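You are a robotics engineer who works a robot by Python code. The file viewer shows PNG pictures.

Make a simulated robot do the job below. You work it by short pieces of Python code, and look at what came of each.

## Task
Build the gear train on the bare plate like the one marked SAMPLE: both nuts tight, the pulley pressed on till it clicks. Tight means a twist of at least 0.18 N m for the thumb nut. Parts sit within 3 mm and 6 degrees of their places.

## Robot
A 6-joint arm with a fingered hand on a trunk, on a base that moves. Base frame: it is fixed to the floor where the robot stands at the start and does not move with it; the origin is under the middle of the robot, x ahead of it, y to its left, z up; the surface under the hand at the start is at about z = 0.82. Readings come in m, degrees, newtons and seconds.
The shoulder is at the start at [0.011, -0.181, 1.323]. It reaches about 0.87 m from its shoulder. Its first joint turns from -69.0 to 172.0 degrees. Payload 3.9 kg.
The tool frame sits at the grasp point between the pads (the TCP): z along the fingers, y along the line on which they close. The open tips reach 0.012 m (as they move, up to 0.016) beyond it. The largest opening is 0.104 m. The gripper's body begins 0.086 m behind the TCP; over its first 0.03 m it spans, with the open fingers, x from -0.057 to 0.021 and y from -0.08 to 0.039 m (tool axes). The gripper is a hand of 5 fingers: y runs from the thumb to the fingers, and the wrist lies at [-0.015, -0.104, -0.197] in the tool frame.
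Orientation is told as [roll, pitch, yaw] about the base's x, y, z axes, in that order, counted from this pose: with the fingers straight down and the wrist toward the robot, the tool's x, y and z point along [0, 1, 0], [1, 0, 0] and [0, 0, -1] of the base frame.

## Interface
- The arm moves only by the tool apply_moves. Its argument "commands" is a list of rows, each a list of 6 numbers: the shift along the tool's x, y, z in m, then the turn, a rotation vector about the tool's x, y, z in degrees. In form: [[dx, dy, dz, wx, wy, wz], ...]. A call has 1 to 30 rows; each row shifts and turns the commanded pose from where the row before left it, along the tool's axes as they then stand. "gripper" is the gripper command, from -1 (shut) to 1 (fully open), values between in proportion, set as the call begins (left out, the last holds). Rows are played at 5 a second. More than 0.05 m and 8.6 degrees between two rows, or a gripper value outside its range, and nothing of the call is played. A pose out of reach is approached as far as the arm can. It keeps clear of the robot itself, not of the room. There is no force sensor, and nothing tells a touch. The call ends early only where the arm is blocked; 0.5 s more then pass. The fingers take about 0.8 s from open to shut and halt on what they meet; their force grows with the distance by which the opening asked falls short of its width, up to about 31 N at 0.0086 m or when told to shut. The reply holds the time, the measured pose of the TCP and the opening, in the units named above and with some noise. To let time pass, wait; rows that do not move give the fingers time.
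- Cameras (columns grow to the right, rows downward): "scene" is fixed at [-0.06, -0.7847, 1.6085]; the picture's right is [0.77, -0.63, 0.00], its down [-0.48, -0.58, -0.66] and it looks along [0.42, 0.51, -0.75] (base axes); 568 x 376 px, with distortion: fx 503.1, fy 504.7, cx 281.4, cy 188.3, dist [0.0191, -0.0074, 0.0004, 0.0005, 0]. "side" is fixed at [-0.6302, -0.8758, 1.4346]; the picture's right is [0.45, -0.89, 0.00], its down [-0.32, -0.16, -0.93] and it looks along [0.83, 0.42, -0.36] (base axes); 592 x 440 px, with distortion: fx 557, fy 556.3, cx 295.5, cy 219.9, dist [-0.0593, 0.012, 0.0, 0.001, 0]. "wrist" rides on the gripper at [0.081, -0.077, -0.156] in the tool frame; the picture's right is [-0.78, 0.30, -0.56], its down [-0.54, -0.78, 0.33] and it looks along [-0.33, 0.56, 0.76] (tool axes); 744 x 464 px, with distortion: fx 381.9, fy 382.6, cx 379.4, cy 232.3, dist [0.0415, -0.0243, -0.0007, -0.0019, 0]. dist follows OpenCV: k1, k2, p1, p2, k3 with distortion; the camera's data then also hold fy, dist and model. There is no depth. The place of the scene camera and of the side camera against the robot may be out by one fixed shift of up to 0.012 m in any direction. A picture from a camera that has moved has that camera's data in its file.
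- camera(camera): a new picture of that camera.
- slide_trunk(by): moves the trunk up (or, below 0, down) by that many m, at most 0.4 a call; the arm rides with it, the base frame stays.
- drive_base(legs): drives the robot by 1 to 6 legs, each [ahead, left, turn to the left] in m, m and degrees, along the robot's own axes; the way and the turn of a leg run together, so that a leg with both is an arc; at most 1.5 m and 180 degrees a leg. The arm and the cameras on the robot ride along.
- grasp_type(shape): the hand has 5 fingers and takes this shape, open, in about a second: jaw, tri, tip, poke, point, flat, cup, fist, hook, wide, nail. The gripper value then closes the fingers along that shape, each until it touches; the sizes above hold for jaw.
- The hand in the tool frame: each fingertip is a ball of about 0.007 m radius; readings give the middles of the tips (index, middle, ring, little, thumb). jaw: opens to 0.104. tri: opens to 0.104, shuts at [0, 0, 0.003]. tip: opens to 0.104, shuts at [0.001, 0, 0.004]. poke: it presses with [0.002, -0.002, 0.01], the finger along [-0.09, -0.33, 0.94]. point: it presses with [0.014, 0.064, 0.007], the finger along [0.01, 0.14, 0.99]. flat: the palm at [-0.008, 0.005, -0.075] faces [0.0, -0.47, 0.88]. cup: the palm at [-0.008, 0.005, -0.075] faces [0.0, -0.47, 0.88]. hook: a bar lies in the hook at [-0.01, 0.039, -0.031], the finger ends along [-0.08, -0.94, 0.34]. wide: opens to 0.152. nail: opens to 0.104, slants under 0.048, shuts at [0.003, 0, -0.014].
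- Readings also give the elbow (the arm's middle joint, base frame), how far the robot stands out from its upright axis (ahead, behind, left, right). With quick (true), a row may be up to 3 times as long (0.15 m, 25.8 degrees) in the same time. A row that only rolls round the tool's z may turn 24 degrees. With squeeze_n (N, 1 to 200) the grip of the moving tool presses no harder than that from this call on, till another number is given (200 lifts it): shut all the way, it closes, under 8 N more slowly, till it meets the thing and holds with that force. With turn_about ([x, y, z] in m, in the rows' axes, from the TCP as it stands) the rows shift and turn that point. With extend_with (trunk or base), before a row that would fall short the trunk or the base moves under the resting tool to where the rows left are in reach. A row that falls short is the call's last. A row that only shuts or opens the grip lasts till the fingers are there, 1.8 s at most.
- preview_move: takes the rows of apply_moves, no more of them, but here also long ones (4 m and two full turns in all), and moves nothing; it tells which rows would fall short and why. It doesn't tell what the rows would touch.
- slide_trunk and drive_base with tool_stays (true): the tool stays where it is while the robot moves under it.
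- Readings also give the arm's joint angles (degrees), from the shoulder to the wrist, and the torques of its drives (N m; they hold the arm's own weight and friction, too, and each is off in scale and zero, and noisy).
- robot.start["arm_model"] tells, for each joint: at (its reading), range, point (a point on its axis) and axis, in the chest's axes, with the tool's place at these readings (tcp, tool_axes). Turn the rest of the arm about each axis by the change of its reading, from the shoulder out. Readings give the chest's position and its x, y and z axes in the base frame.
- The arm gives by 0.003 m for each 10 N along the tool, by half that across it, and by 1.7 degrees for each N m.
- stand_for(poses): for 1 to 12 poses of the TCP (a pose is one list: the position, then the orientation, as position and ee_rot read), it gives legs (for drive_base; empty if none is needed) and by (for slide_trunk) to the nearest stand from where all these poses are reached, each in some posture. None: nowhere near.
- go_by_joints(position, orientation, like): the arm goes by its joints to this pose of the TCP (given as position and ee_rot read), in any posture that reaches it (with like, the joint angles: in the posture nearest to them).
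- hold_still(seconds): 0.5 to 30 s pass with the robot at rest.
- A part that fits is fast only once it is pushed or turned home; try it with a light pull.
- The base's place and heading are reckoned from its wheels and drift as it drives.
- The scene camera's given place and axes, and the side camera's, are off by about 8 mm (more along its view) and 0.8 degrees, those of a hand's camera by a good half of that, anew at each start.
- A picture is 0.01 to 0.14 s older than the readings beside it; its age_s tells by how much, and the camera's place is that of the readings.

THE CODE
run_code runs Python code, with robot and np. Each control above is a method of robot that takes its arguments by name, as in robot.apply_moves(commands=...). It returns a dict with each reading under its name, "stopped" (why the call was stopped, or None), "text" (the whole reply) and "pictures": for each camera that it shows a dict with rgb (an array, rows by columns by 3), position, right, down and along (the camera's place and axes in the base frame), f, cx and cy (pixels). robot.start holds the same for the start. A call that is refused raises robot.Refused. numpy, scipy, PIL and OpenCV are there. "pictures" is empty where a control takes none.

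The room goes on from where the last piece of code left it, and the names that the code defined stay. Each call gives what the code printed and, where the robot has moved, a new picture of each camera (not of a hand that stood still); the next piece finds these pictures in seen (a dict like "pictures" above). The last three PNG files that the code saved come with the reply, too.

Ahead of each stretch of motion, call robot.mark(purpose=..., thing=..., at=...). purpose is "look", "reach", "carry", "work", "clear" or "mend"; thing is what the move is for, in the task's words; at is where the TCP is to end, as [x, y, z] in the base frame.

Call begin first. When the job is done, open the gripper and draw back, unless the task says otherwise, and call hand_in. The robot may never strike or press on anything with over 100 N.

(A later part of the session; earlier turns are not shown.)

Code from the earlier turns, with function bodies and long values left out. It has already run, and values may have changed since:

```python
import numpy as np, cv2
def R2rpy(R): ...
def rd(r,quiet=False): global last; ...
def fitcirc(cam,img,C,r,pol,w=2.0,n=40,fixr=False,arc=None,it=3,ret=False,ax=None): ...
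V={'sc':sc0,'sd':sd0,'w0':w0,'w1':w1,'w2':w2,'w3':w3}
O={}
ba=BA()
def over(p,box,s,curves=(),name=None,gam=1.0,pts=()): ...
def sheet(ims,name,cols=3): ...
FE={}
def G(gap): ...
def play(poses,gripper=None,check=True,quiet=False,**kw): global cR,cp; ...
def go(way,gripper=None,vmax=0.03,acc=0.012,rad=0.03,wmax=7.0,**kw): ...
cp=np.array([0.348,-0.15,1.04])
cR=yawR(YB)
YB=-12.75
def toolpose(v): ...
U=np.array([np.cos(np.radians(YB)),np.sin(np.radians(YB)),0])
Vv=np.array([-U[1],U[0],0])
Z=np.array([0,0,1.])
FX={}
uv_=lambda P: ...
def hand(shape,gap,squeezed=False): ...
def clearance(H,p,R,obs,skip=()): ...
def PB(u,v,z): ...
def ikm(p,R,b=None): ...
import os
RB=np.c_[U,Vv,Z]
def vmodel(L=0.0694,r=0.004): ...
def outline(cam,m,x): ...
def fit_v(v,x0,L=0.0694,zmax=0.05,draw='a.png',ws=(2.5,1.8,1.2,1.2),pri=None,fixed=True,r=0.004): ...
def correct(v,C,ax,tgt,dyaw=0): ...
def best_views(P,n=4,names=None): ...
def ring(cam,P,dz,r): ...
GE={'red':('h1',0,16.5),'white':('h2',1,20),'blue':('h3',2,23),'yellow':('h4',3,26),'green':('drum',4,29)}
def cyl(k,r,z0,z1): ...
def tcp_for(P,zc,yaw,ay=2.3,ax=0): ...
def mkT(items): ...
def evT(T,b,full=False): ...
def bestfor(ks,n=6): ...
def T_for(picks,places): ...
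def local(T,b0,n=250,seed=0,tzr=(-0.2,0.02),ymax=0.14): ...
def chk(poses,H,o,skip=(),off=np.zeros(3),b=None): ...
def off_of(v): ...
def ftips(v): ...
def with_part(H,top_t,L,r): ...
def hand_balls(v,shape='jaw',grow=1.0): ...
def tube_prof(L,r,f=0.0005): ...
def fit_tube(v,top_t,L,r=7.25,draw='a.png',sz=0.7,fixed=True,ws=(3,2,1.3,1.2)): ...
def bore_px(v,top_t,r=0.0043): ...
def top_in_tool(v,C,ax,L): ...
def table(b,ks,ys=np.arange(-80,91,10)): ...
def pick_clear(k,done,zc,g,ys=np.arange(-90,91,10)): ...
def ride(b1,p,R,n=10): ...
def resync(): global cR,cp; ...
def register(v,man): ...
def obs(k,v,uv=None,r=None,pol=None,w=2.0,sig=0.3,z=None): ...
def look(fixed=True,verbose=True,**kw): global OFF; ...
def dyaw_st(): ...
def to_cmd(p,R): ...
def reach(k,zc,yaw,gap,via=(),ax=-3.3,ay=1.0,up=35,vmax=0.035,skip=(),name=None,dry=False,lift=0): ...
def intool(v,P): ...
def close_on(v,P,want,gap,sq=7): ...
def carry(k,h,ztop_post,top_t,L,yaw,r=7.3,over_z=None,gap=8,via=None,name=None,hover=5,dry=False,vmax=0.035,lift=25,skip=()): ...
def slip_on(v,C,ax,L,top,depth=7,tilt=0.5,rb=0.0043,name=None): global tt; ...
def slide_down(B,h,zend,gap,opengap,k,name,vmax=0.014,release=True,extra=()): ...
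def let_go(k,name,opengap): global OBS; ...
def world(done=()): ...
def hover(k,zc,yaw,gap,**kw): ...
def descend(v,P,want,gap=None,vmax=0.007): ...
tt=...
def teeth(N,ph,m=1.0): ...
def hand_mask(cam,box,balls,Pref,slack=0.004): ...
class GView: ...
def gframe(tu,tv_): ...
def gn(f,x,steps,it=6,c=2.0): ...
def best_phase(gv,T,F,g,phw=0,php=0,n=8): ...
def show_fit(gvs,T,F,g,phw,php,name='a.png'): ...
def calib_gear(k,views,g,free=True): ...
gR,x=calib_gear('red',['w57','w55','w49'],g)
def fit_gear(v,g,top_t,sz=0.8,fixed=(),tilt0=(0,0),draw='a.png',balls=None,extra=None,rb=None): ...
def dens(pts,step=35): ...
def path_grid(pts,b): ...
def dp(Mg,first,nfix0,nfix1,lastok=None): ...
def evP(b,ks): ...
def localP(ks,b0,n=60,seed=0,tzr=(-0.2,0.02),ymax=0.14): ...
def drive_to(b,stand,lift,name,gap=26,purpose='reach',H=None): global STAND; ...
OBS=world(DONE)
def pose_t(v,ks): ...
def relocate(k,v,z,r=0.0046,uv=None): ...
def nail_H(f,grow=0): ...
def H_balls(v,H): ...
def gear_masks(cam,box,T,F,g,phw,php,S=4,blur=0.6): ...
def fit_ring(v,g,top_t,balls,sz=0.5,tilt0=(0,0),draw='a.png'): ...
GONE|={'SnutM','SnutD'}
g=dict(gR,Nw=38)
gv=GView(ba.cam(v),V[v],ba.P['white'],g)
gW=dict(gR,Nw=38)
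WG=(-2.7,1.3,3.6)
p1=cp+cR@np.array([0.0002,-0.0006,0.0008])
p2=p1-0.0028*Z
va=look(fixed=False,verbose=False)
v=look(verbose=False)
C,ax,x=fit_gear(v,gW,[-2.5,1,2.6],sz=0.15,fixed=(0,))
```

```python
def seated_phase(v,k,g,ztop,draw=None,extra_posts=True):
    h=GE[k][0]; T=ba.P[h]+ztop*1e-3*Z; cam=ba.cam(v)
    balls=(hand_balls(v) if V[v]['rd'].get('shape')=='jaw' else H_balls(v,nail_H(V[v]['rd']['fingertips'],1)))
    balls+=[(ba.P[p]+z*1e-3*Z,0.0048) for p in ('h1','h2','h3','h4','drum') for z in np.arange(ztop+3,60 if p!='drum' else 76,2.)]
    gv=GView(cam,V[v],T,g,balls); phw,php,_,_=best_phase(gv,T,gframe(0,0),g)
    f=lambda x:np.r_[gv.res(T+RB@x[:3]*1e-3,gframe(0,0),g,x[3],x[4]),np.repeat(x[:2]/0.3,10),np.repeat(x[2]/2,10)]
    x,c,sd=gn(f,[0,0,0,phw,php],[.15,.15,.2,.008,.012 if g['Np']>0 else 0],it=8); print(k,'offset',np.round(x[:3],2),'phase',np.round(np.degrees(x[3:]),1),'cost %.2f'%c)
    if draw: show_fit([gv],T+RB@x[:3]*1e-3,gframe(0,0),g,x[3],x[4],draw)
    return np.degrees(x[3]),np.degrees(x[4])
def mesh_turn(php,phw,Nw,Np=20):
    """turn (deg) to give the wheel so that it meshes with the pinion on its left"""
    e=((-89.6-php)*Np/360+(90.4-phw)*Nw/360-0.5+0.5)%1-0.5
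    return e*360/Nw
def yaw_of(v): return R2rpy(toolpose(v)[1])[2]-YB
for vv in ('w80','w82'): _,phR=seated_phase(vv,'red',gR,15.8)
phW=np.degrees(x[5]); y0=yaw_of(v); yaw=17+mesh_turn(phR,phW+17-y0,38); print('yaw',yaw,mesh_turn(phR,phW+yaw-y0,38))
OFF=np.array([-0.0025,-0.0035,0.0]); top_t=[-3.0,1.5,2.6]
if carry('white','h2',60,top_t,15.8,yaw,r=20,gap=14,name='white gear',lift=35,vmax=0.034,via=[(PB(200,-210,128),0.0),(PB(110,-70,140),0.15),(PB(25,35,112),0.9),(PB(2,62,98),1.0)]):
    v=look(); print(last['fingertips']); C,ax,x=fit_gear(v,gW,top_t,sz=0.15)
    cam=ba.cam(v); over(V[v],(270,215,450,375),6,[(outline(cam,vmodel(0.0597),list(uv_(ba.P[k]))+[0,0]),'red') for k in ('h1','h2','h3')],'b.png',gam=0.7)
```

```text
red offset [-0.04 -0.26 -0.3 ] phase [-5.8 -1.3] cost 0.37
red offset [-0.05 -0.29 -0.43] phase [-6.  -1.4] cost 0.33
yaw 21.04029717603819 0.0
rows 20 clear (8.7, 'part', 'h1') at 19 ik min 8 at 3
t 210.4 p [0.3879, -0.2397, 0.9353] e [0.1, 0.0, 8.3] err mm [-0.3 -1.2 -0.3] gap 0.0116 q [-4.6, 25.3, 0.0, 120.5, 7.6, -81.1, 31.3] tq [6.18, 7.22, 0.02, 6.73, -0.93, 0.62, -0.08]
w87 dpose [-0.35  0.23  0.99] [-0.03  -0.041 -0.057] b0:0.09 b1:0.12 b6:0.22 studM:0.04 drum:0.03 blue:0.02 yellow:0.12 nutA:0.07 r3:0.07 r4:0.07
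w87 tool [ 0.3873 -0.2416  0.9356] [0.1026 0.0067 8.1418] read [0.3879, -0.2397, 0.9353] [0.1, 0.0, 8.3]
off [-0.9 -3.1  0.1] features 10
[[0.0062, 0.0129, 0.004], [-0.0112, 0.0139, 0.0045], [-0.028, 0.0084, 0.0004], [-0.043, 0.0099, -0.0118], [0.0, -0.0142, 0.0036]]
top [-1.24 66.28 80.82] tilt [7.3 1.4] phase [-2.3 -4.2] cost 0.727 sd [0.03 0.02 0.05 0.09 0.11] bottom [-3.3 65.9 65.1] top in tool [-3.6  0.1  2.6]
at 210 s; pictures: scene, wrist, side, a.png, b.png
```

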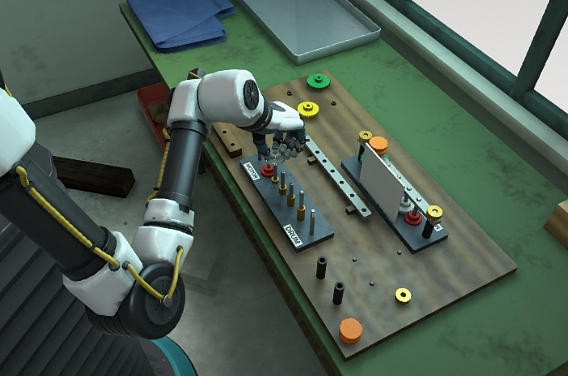

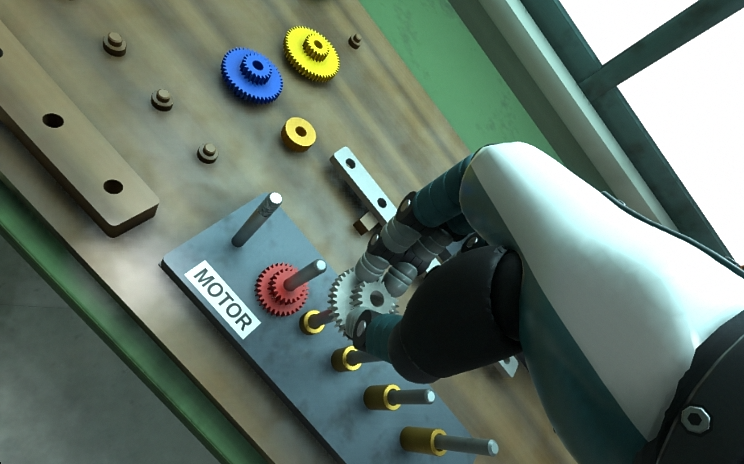

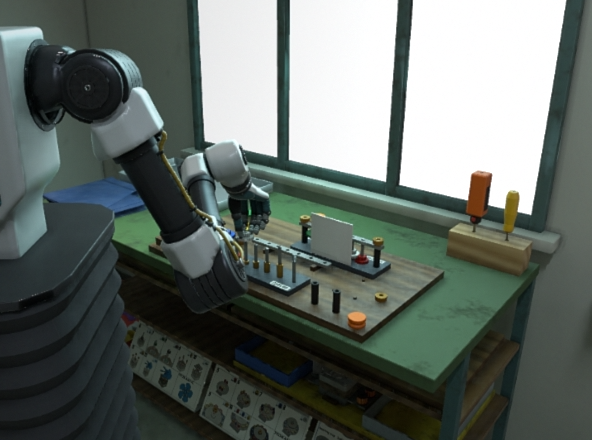

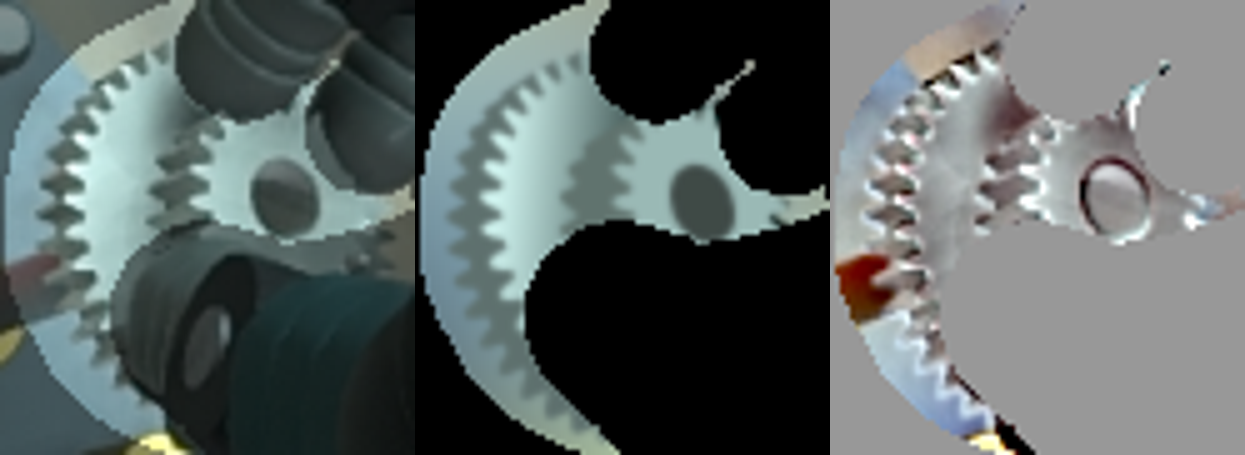

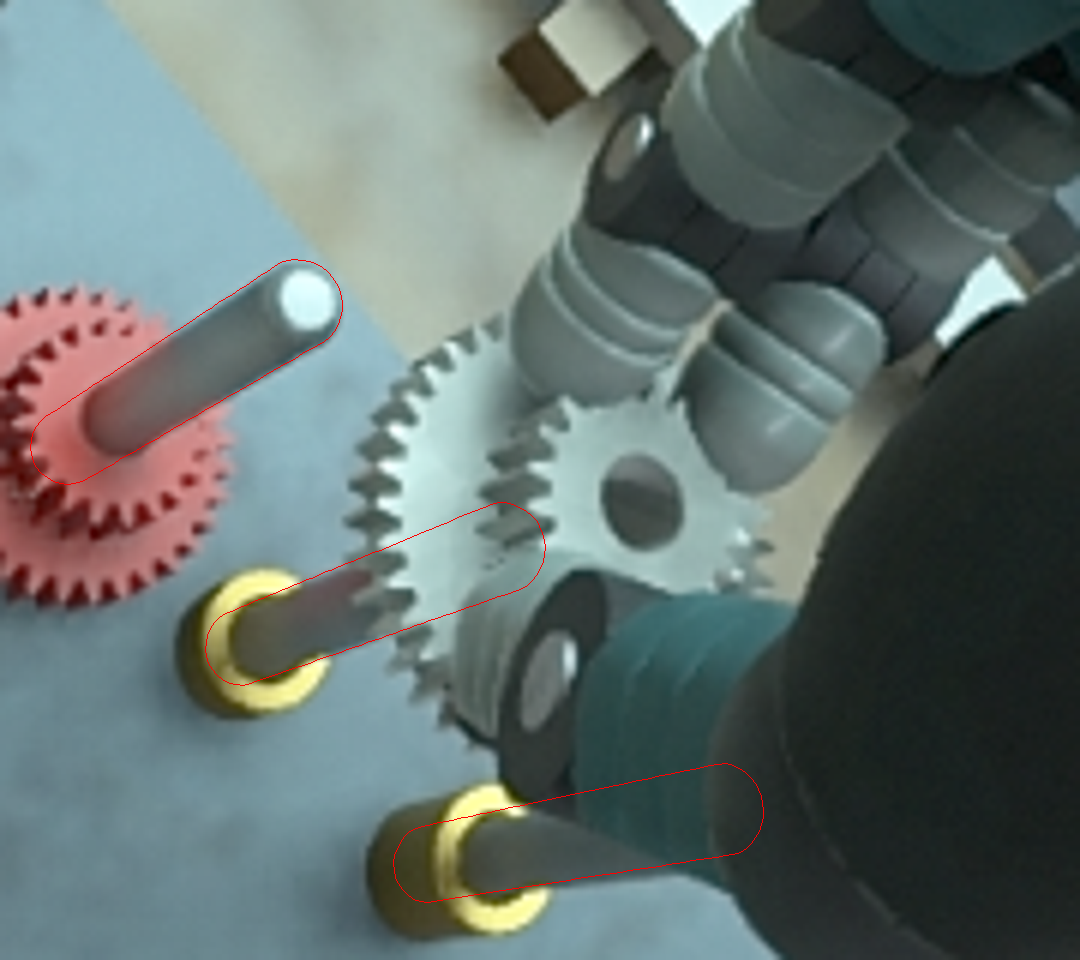

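```python
def fit_gear2(v,g,top_t,ph0,psi0,sz=0.15,fixed=(),draw='a.png',balls=None,starts=((0,0),),extra=None,dpsi=(0,)):
    cam=ba.cam(v); tp,tR=toolpose(v); top=tp+tR@np.array(top_t)*1e-3; o=fitcirc(cam,V[v],top,0.0042,1,w=3.5,n=32)
    if o is not None and abs(o[1]-0.0041)<0.0006: top=o[4]
    balls=hand_balls(v,grow=0.3) if balls is None else balls; gvs=[GView(cam,V[v],top,g,balls,extra=extra)]
    for i in fixed: gvs.append(GView(ba.cam(('sc','sd')[i]),FX[v][i],top,g,balls,S=6,wt=1.5))
    TT_=lambda x:PB(x[0],x[1],x[2]); ph0=np.radians(ph0)
    def f(x):
        T=TT_(x); F=gframe(x[3],x[4]); a=np.radians(x[5]); return np.concatenate([gv.res(T,F,g,ph0[0]+a,ph0[1]+a) for gv in gvs]+[np.repeat(((tR.T@(T-tp))[2]*1e3-top_t[2])/sz,12)])
    R_=sorted([gn(f,np.r_[uv_(top),s,psi0+d],[.15,.15,.2,.6,.6,.5],it=10) for s in starts for d in dpsi],key=lambda r:r[1])
    for x,c,sd in R_: print('  ',np.round(x,1),round(c,3))
    x,c,sd=R_[0]; T=TT_(x); F=gframe(x[3],x[4]); C=T-F[:,2]*g['H']*1e-3
    print('top',np.round(x[:3],2),'tilt',np.round(x[3:5],1),'psi',round(x[5],1),'bottom',uv_(C),'top in tool',np.round(tR.T@(T-tp)*1e3,1))
    if draw: show_fit(gvs,T,F,g,ph0[0]+np.radians(x[5]),ph0[1]+np.radians(x[5]),draw)
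    return C,F[:,2],x
PHW=(-2.07,-7.67)
C,ax,x=fit_gear2(v,gW,top_t,PHW,-2.1+yaw_of(v)-y0,starts=((0,0),(4,0),(0,4),(7,1),(2,-3)),dpsi=(0,-2))
sheet([over(V[a],(320,245,425,350),7,[],gam=0.9) for a in ('w86',v)],'b.png',2)
```

```text
[-1.  66.8 80.8  0.   1.9 40.5] 0.705
   [-1.  66.7 80.8  0.1  1.9 40.4] 0.706
   [-0.9 66.7 80.5  0.   1.9 40.5] 0.706
   [-1.1 66.8 81.   0.1  2.  40.4] 0.706
   [-0.8 66.6 80.3  0.2  1.9 40.4] 0.707
   [-0.9 66.7 80.6  0.1  1.8 40.5] 0.707
   [-0.9 66.7 80.7 -0.1  1.9 40.6] 0.707
   [-1.  66.7 80.7  0.   2.1 40.4] 0.707
   [-0.8 66.6 80.4  0.3  1.8 40.4] 0.708
   [-0.4 66.4 79.7  1.1  0.9 40.6] 0.71
top [-1.04 66.76 80.8 ] tilt [0.  1.9] psi 40.5 bottom [-1.1 66.2 65. ] top in tool [-3.2  0.4  2.6]
at 210 s; pictures: a.png, b.png
```

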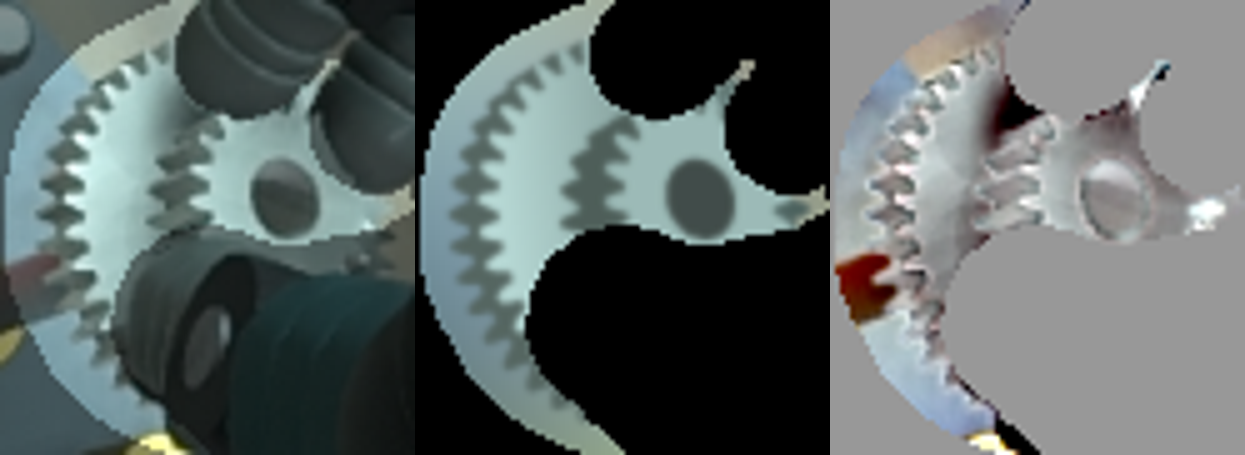

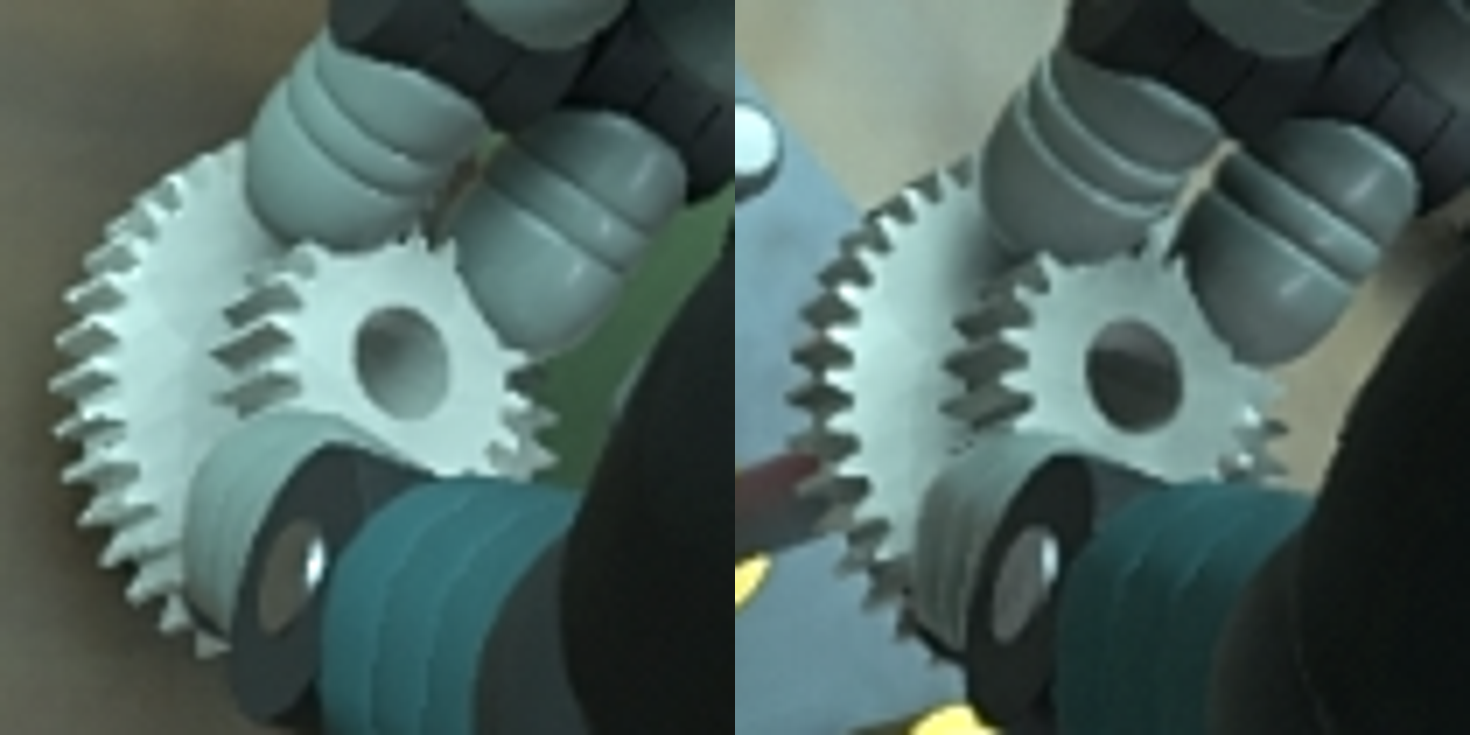

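```python
print('mesh turn',mesh_turn(phR,PHW[0]+x[5],38)); psi=x[5]
v,ok,B=slip_on(v,C,ax,15.8,ba.P['t2'],name='white gear',tilt=0.5,depth=6); print(ok)
if ok:
    v=slide_down(B,'h2',19.0,13,26,'white','white gear',vmax=0.010,release=False,extra=('sp1',))
    post=lambda h,z0,z1:[(ba.P[h]+z*1e-3*Z,0.0048) for z in np.arange(z0,z1,2.)]
    C,ax,x=fit_gear2(v,gW,tt,PHW,psi,balls=hand_balls(v,grow=0.3)+post('h2',39,60)+post('h1',20,60))
    print('mesh turn',mesh_turn(phR,PHW[0]+x[5],38))
```

```text
mesh turn 0.8354862422872646
w88 tool [ 0.3883 -0.2408  0.9239] [ 1.0766 -0.2321  8.1756] read [0.3883, -0.2382, 0.9227] [1.2, -0.3, 8.4]
off [-0.8 -2.6 -0.4] features 11
bore px [376.5903 298.2267] [377.2646 297.3688] bottom now [-0.2 67.7 53.2] [[0.0067, 0.0122, 0.0047], [-0.0112, 0.0139, 0.0045], [-0.028, 0.0084, 0.0004], [-0.043, 0.0099, -0.0118], [0.0, -0.0127, 0.0035]]
True
rows 5 clear (7.4, 'index', 'h1') at 1 ik min 25 at 4
rows 5 clear (9.3, 'index', 'h1') at 1 ik min 25 at 4
t 213.2 p [0.3869, -0.2391, 0.8896] e [0.8, -0.4, 8.4] err mm [-1.9 -0.7 -0.5] gap 0.0106 q [-6.9, 22.2, 0.0, 114.4, 5.3, -72.4, 30.2] tq [5.19, 5.46, 0.27, 7.51, -1.1, 0.69, -0.03]
w89 tool [ 0.3871 -0.2405  0.8901] [ 1.0864 -0.2539  8.186 ] read [0.3869, -0.2391, 0.8896] [0.8, -0.4, 8.4]
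off [-1.7 -2.  -0. ] features 7
top now [-1.5 67.8 35.1] [376.8574 298.73  ] [[0.0059, 0.0134, 0.0036], [-0.0112, 0.0139, 0.0045], [-0.028, 0.0084, 0.0004], [-0.043, 0.0099, -0.0118], [-0.0002, -0.0142, 0.0033]]
   [-1.6 67.8 35.4 -3.4  0.5 40.9] 0.507
top [-1.62 67.81 35.41] tilt [-3.4  0.5] psi 40.9 bottom [-0.7 67.7 19.6] top in tool [-3.2  0.3  2.4]
mesh turn 0.41738750186283463
at 213 s; pictures: scene, wrist, side, a.png
```

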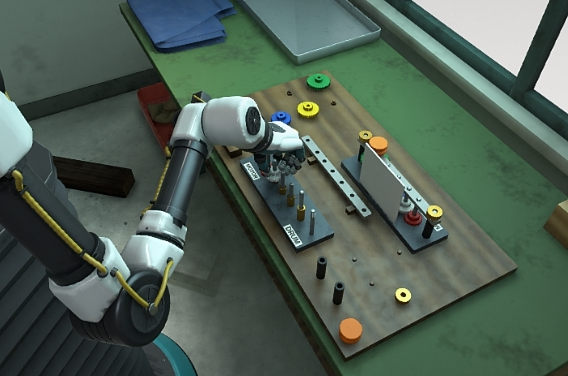

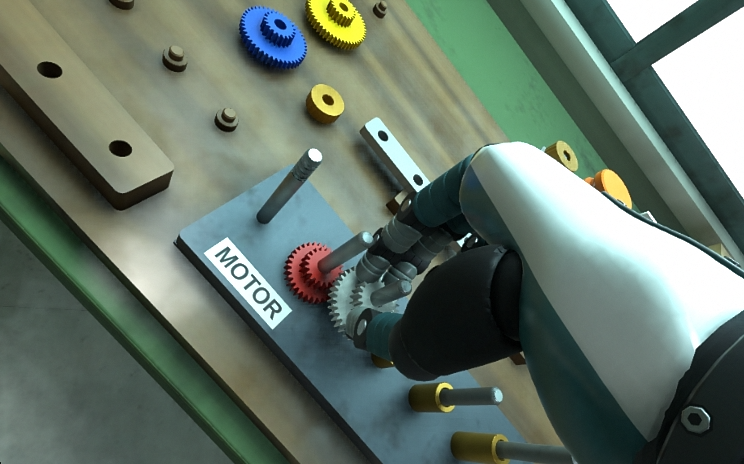

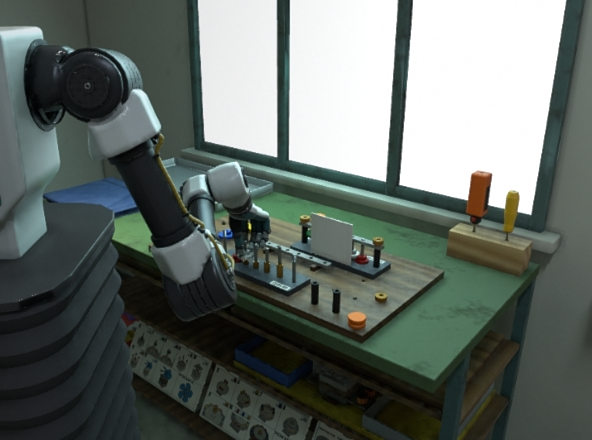

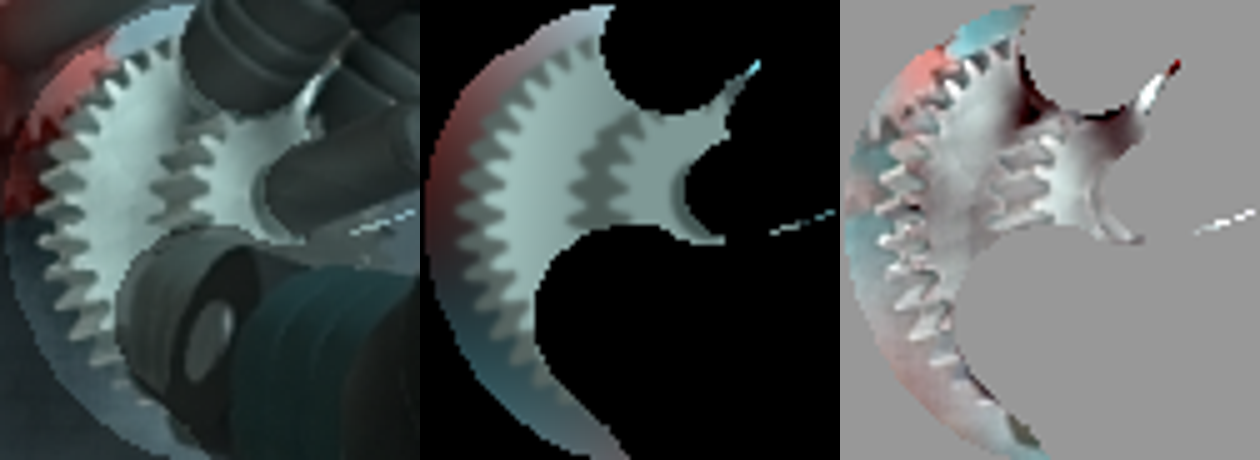

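```python
p1=cp+0.0008*U-0.0006*Vv-0.002*Z
robot.mark(purpose='work',thing='white gear',at=[float(x) for x in p1-0.0095*Z])
go([(p1,cR),(p1-0.0095*Z,cR)],vmax=0.003,acc=0.003,rad=0.001); print(last['fingertips'])
v=look(fixed=False,verbose=False); tp,tR=toolpose(v); print('top by hand',uv_(tp+tR@(tt*1e-3)))
over(V[v],(285,215,435,355),7,[],'a.png',gam=0.8)
```

```text
t 214.7 p [0.3885, -0.2385, 0.8788] e [1.1, -0.2, 8.5] err mm [-0.9  0.7  0.2] gap 0.0113 q [-7.0, 21.6, 0.0, 112.4, 4.9, -70.4, 29.7] tq [5.97, 5.45, 0.6, 6.97, -1.03, 0.7, -0.05]
[[0.0056, 0.0115, 0.0038], [-0.0112, 0.0139, 0.0045], [-0.028, 0.0084, 0.0004], [-0.043, 0.0099, -0.0118], [-0.0002, -0.0142, 0.0033]]
w90 tool [ 0.3887 -0.2409  0.8788] [ 1.13   -0.2674  8.1889] read [0.3885, -0.2385, 0.8788] [1.1, -0.2, 8.5]
off [-0.7 -1.7  0.2] features 7
top by hand [ 0.2 67.8 23.8]
at 215 s; pictures: scene, wrist, side, a.png
```

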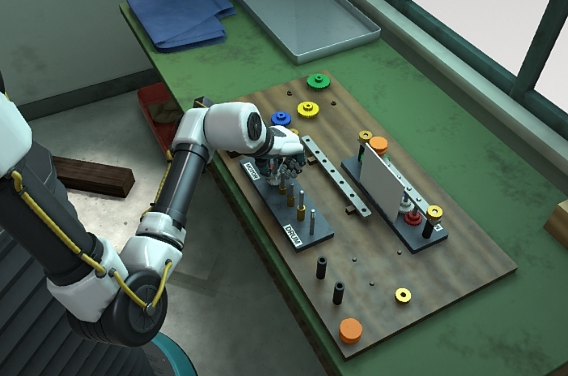

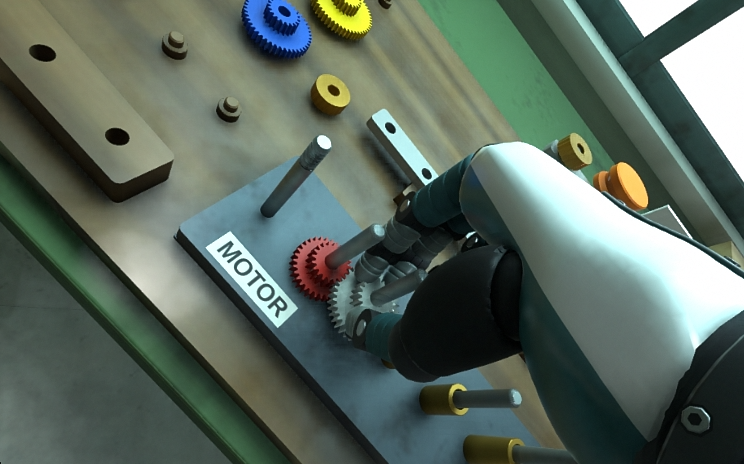

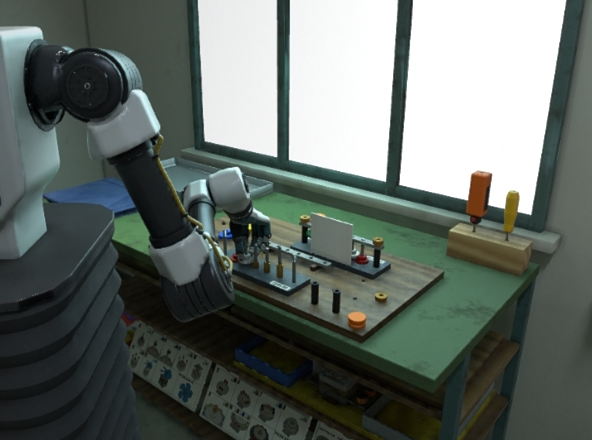

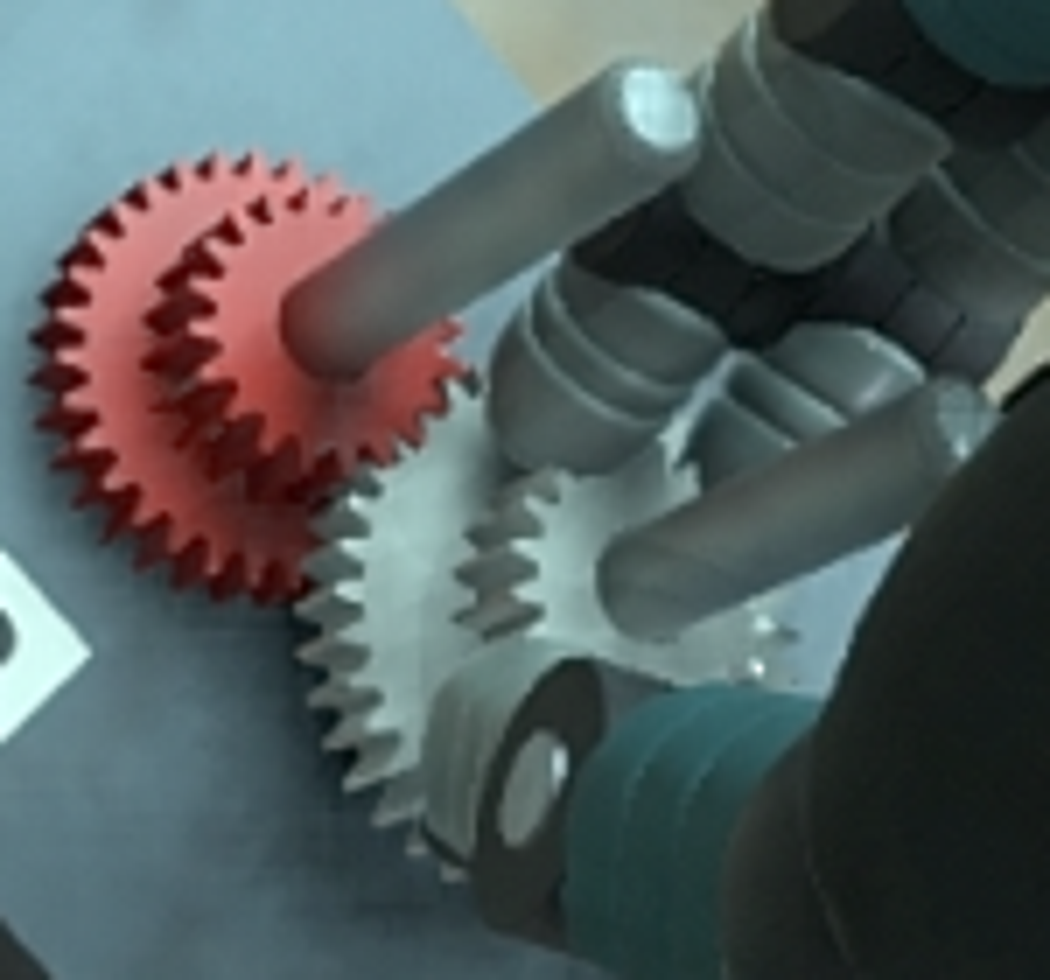

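```python
ST=8.0
let_go('white','white gear',25)
va=look(fixed=False,verbose=False); _,phWp=seated_phase(va,'white',gW,23.8,draw='a.png')
for y in (10,20,30,40):
    p,R=tcp_for(ba.P['blue'],7.2-1,y,ay=1.3,ax=-2.7); print(y,[(round(c[0],1),)+c[1:] for c in clearance(hand('jaw',27),p,R,OBS,skip=('blue','blueP','board'))[:2]],round(ikm(p,R)[0]))
if reach('blue',7.2+15,25,27,via=[PB(30,100,100),PB(90,220,62)],lift=62,up=18,name='blue gear',ay=1.3,ax=-2.7,skip=('white','whiteP',('index','h2'),('middle','h2'),('thumb','h2'))):
    v=look(); print(intool(v,ba.P['blue']),last['fingertips'])
```

```text
w91 tool [ 0.389  -0.2408  0.8787] [ 1.1334 -0.2737  8.2059] read [0.3887, -0.2384, 0.8787] [1.1, -0.2, 8.5]
off [-0.5 -1.7  0.1] features 7
white offset [ 1.21 -0.03 -1.19] phase [ 2.  -2.1] cost 0.54
10 [(18.9, 'middle', 'yellow'), (21.7, 'ring', 'yellow')] 15
20 [(17.7, 'ring', 'yellow'), (18.3, 'middle', 'yellow')] 18
30 [(14.3, 'ring', 'yellow'), (18.6, 'middle', 'yellow')] 21
40 [(12.0, 'ring', 'yellow'), (19.7, 'middle', 'yellow')] 25
rows 13 clear (9.2, 'index', 'redP') at 0 ik min 20 at 12
t 219.5 p [0.5208, -0.0989, 0.8784] e [-0.1, 0.1, 12.0] err mm [ 0.6 -0.8  0.5] gap 0.0242 q [27.3, 4.1, 0.0, 73.0, -6.6, -64.6, 16.7] tq [13.86, 2.08, -0.04, 7.93, -0.91, 0.55, -0.09]
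w92 dpose [0.12 1.09 0.01] [ 0.03  -0.076  0.081] b0:0.01 blue:0.02 green:0.02
w92 tool [ 0.5207 -0.102   0.8778] [-0.0225  0.18   11.8461] read [0.5208, -0.0989, 0.8784] [-0.1, 0.1, 12.0]
off [ 0.5 -3.9 -0. ] features 3
[-0.7  1.2 18.2] [[0.0058, 0.0197, 0.0044], [-0.0113, 0.0205, 0.0042], [-0.0277, 0.0211, -0.0001], [-0.0416, 0.0227, -0.0117], [0.0004, -0.0207, 0.0036]]
at 219 s; pictures: scene, wrist, side, a.png
```

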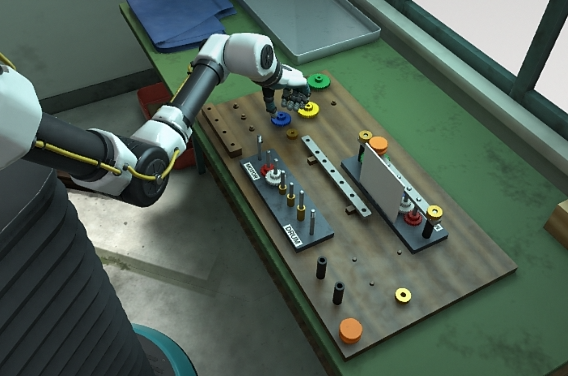

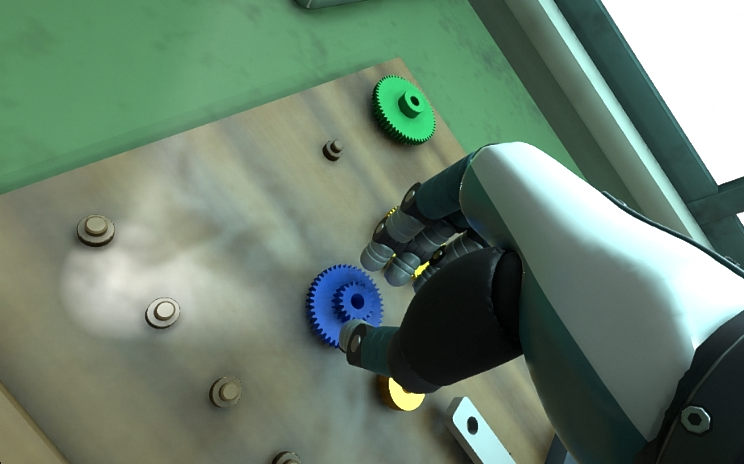

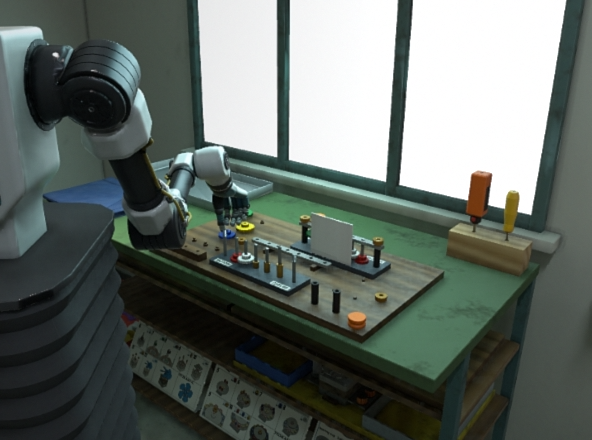

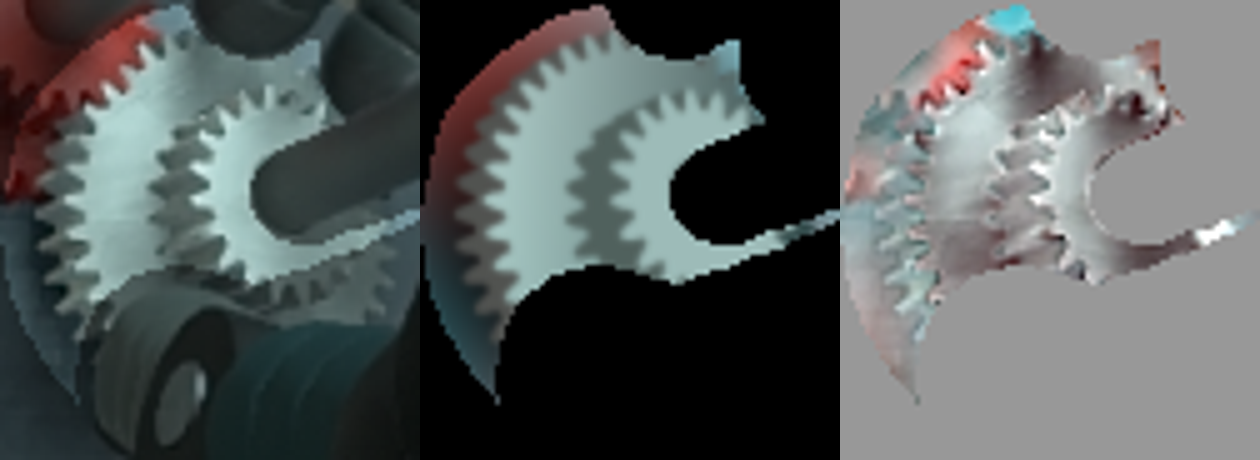

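```python
for k,vv,Ns in (('blue',v,(43,44,45)),('yellow','w72',(49,50,51)),('green',v,(55,56,57))):
    g=dict(gR,Nw=Ns[1],Np=20 if k!='green' else -9); gv=GView(ba.cam(vv),V[vv],ba.P[k],g,hand_balls(vv))
    print(k,[(N,round(best_phase(gv,ba.P[k],gframe(0,0),dict(g,Nw=N))[2])) for N in Ns])
gB,xB=calib_gear('blue',[v,'w69','w87'],dict(gR,Nw=44)); os.replace('a.png','c.png')
gY,xY=calib_gear('yellow',['w72','w78','w87'],dict(gR,Nw=50)); os.replace('a.png','b.png')
gG,xG=calib_gear('green',[v,'w44','w71'],dict(gR,Nw=56,Np=-9))
```

```text
blue [(43, 3118), (44, 6346), (45, 2404)]
yellow [(49, 16425), (50, 70825), (51, 14676)]
green [(55, 2281), (56, 2948), (57, 626)]
blue [-0.038 -0.022  0.031  0.053  0.11   9.137 15.335  3.982] 0.257 [0.01  0.007 0.013 0.    0.001 0.015 0.059 0.016] phase deg [3.0324 6.2891]
yellow [-0.    -0.004 -0.009 -0.014  0.109  8.939 15.495  4.05 ] 0.301 [0.004 0.003 0.009 0.    0.    0.008 0.057 0.005] phase deg [-0.7773  6.2509]
green [-0.089  0.09  -0.129  0.046  0.     8.742 14.904  4.106] 0.238 [0.013 0.009 0.014 0.    0.    0.014 0.055 0.014] phase deg [2.6567 0.    ]
at 219 s; pictures: c.png, b.png, a.png
```

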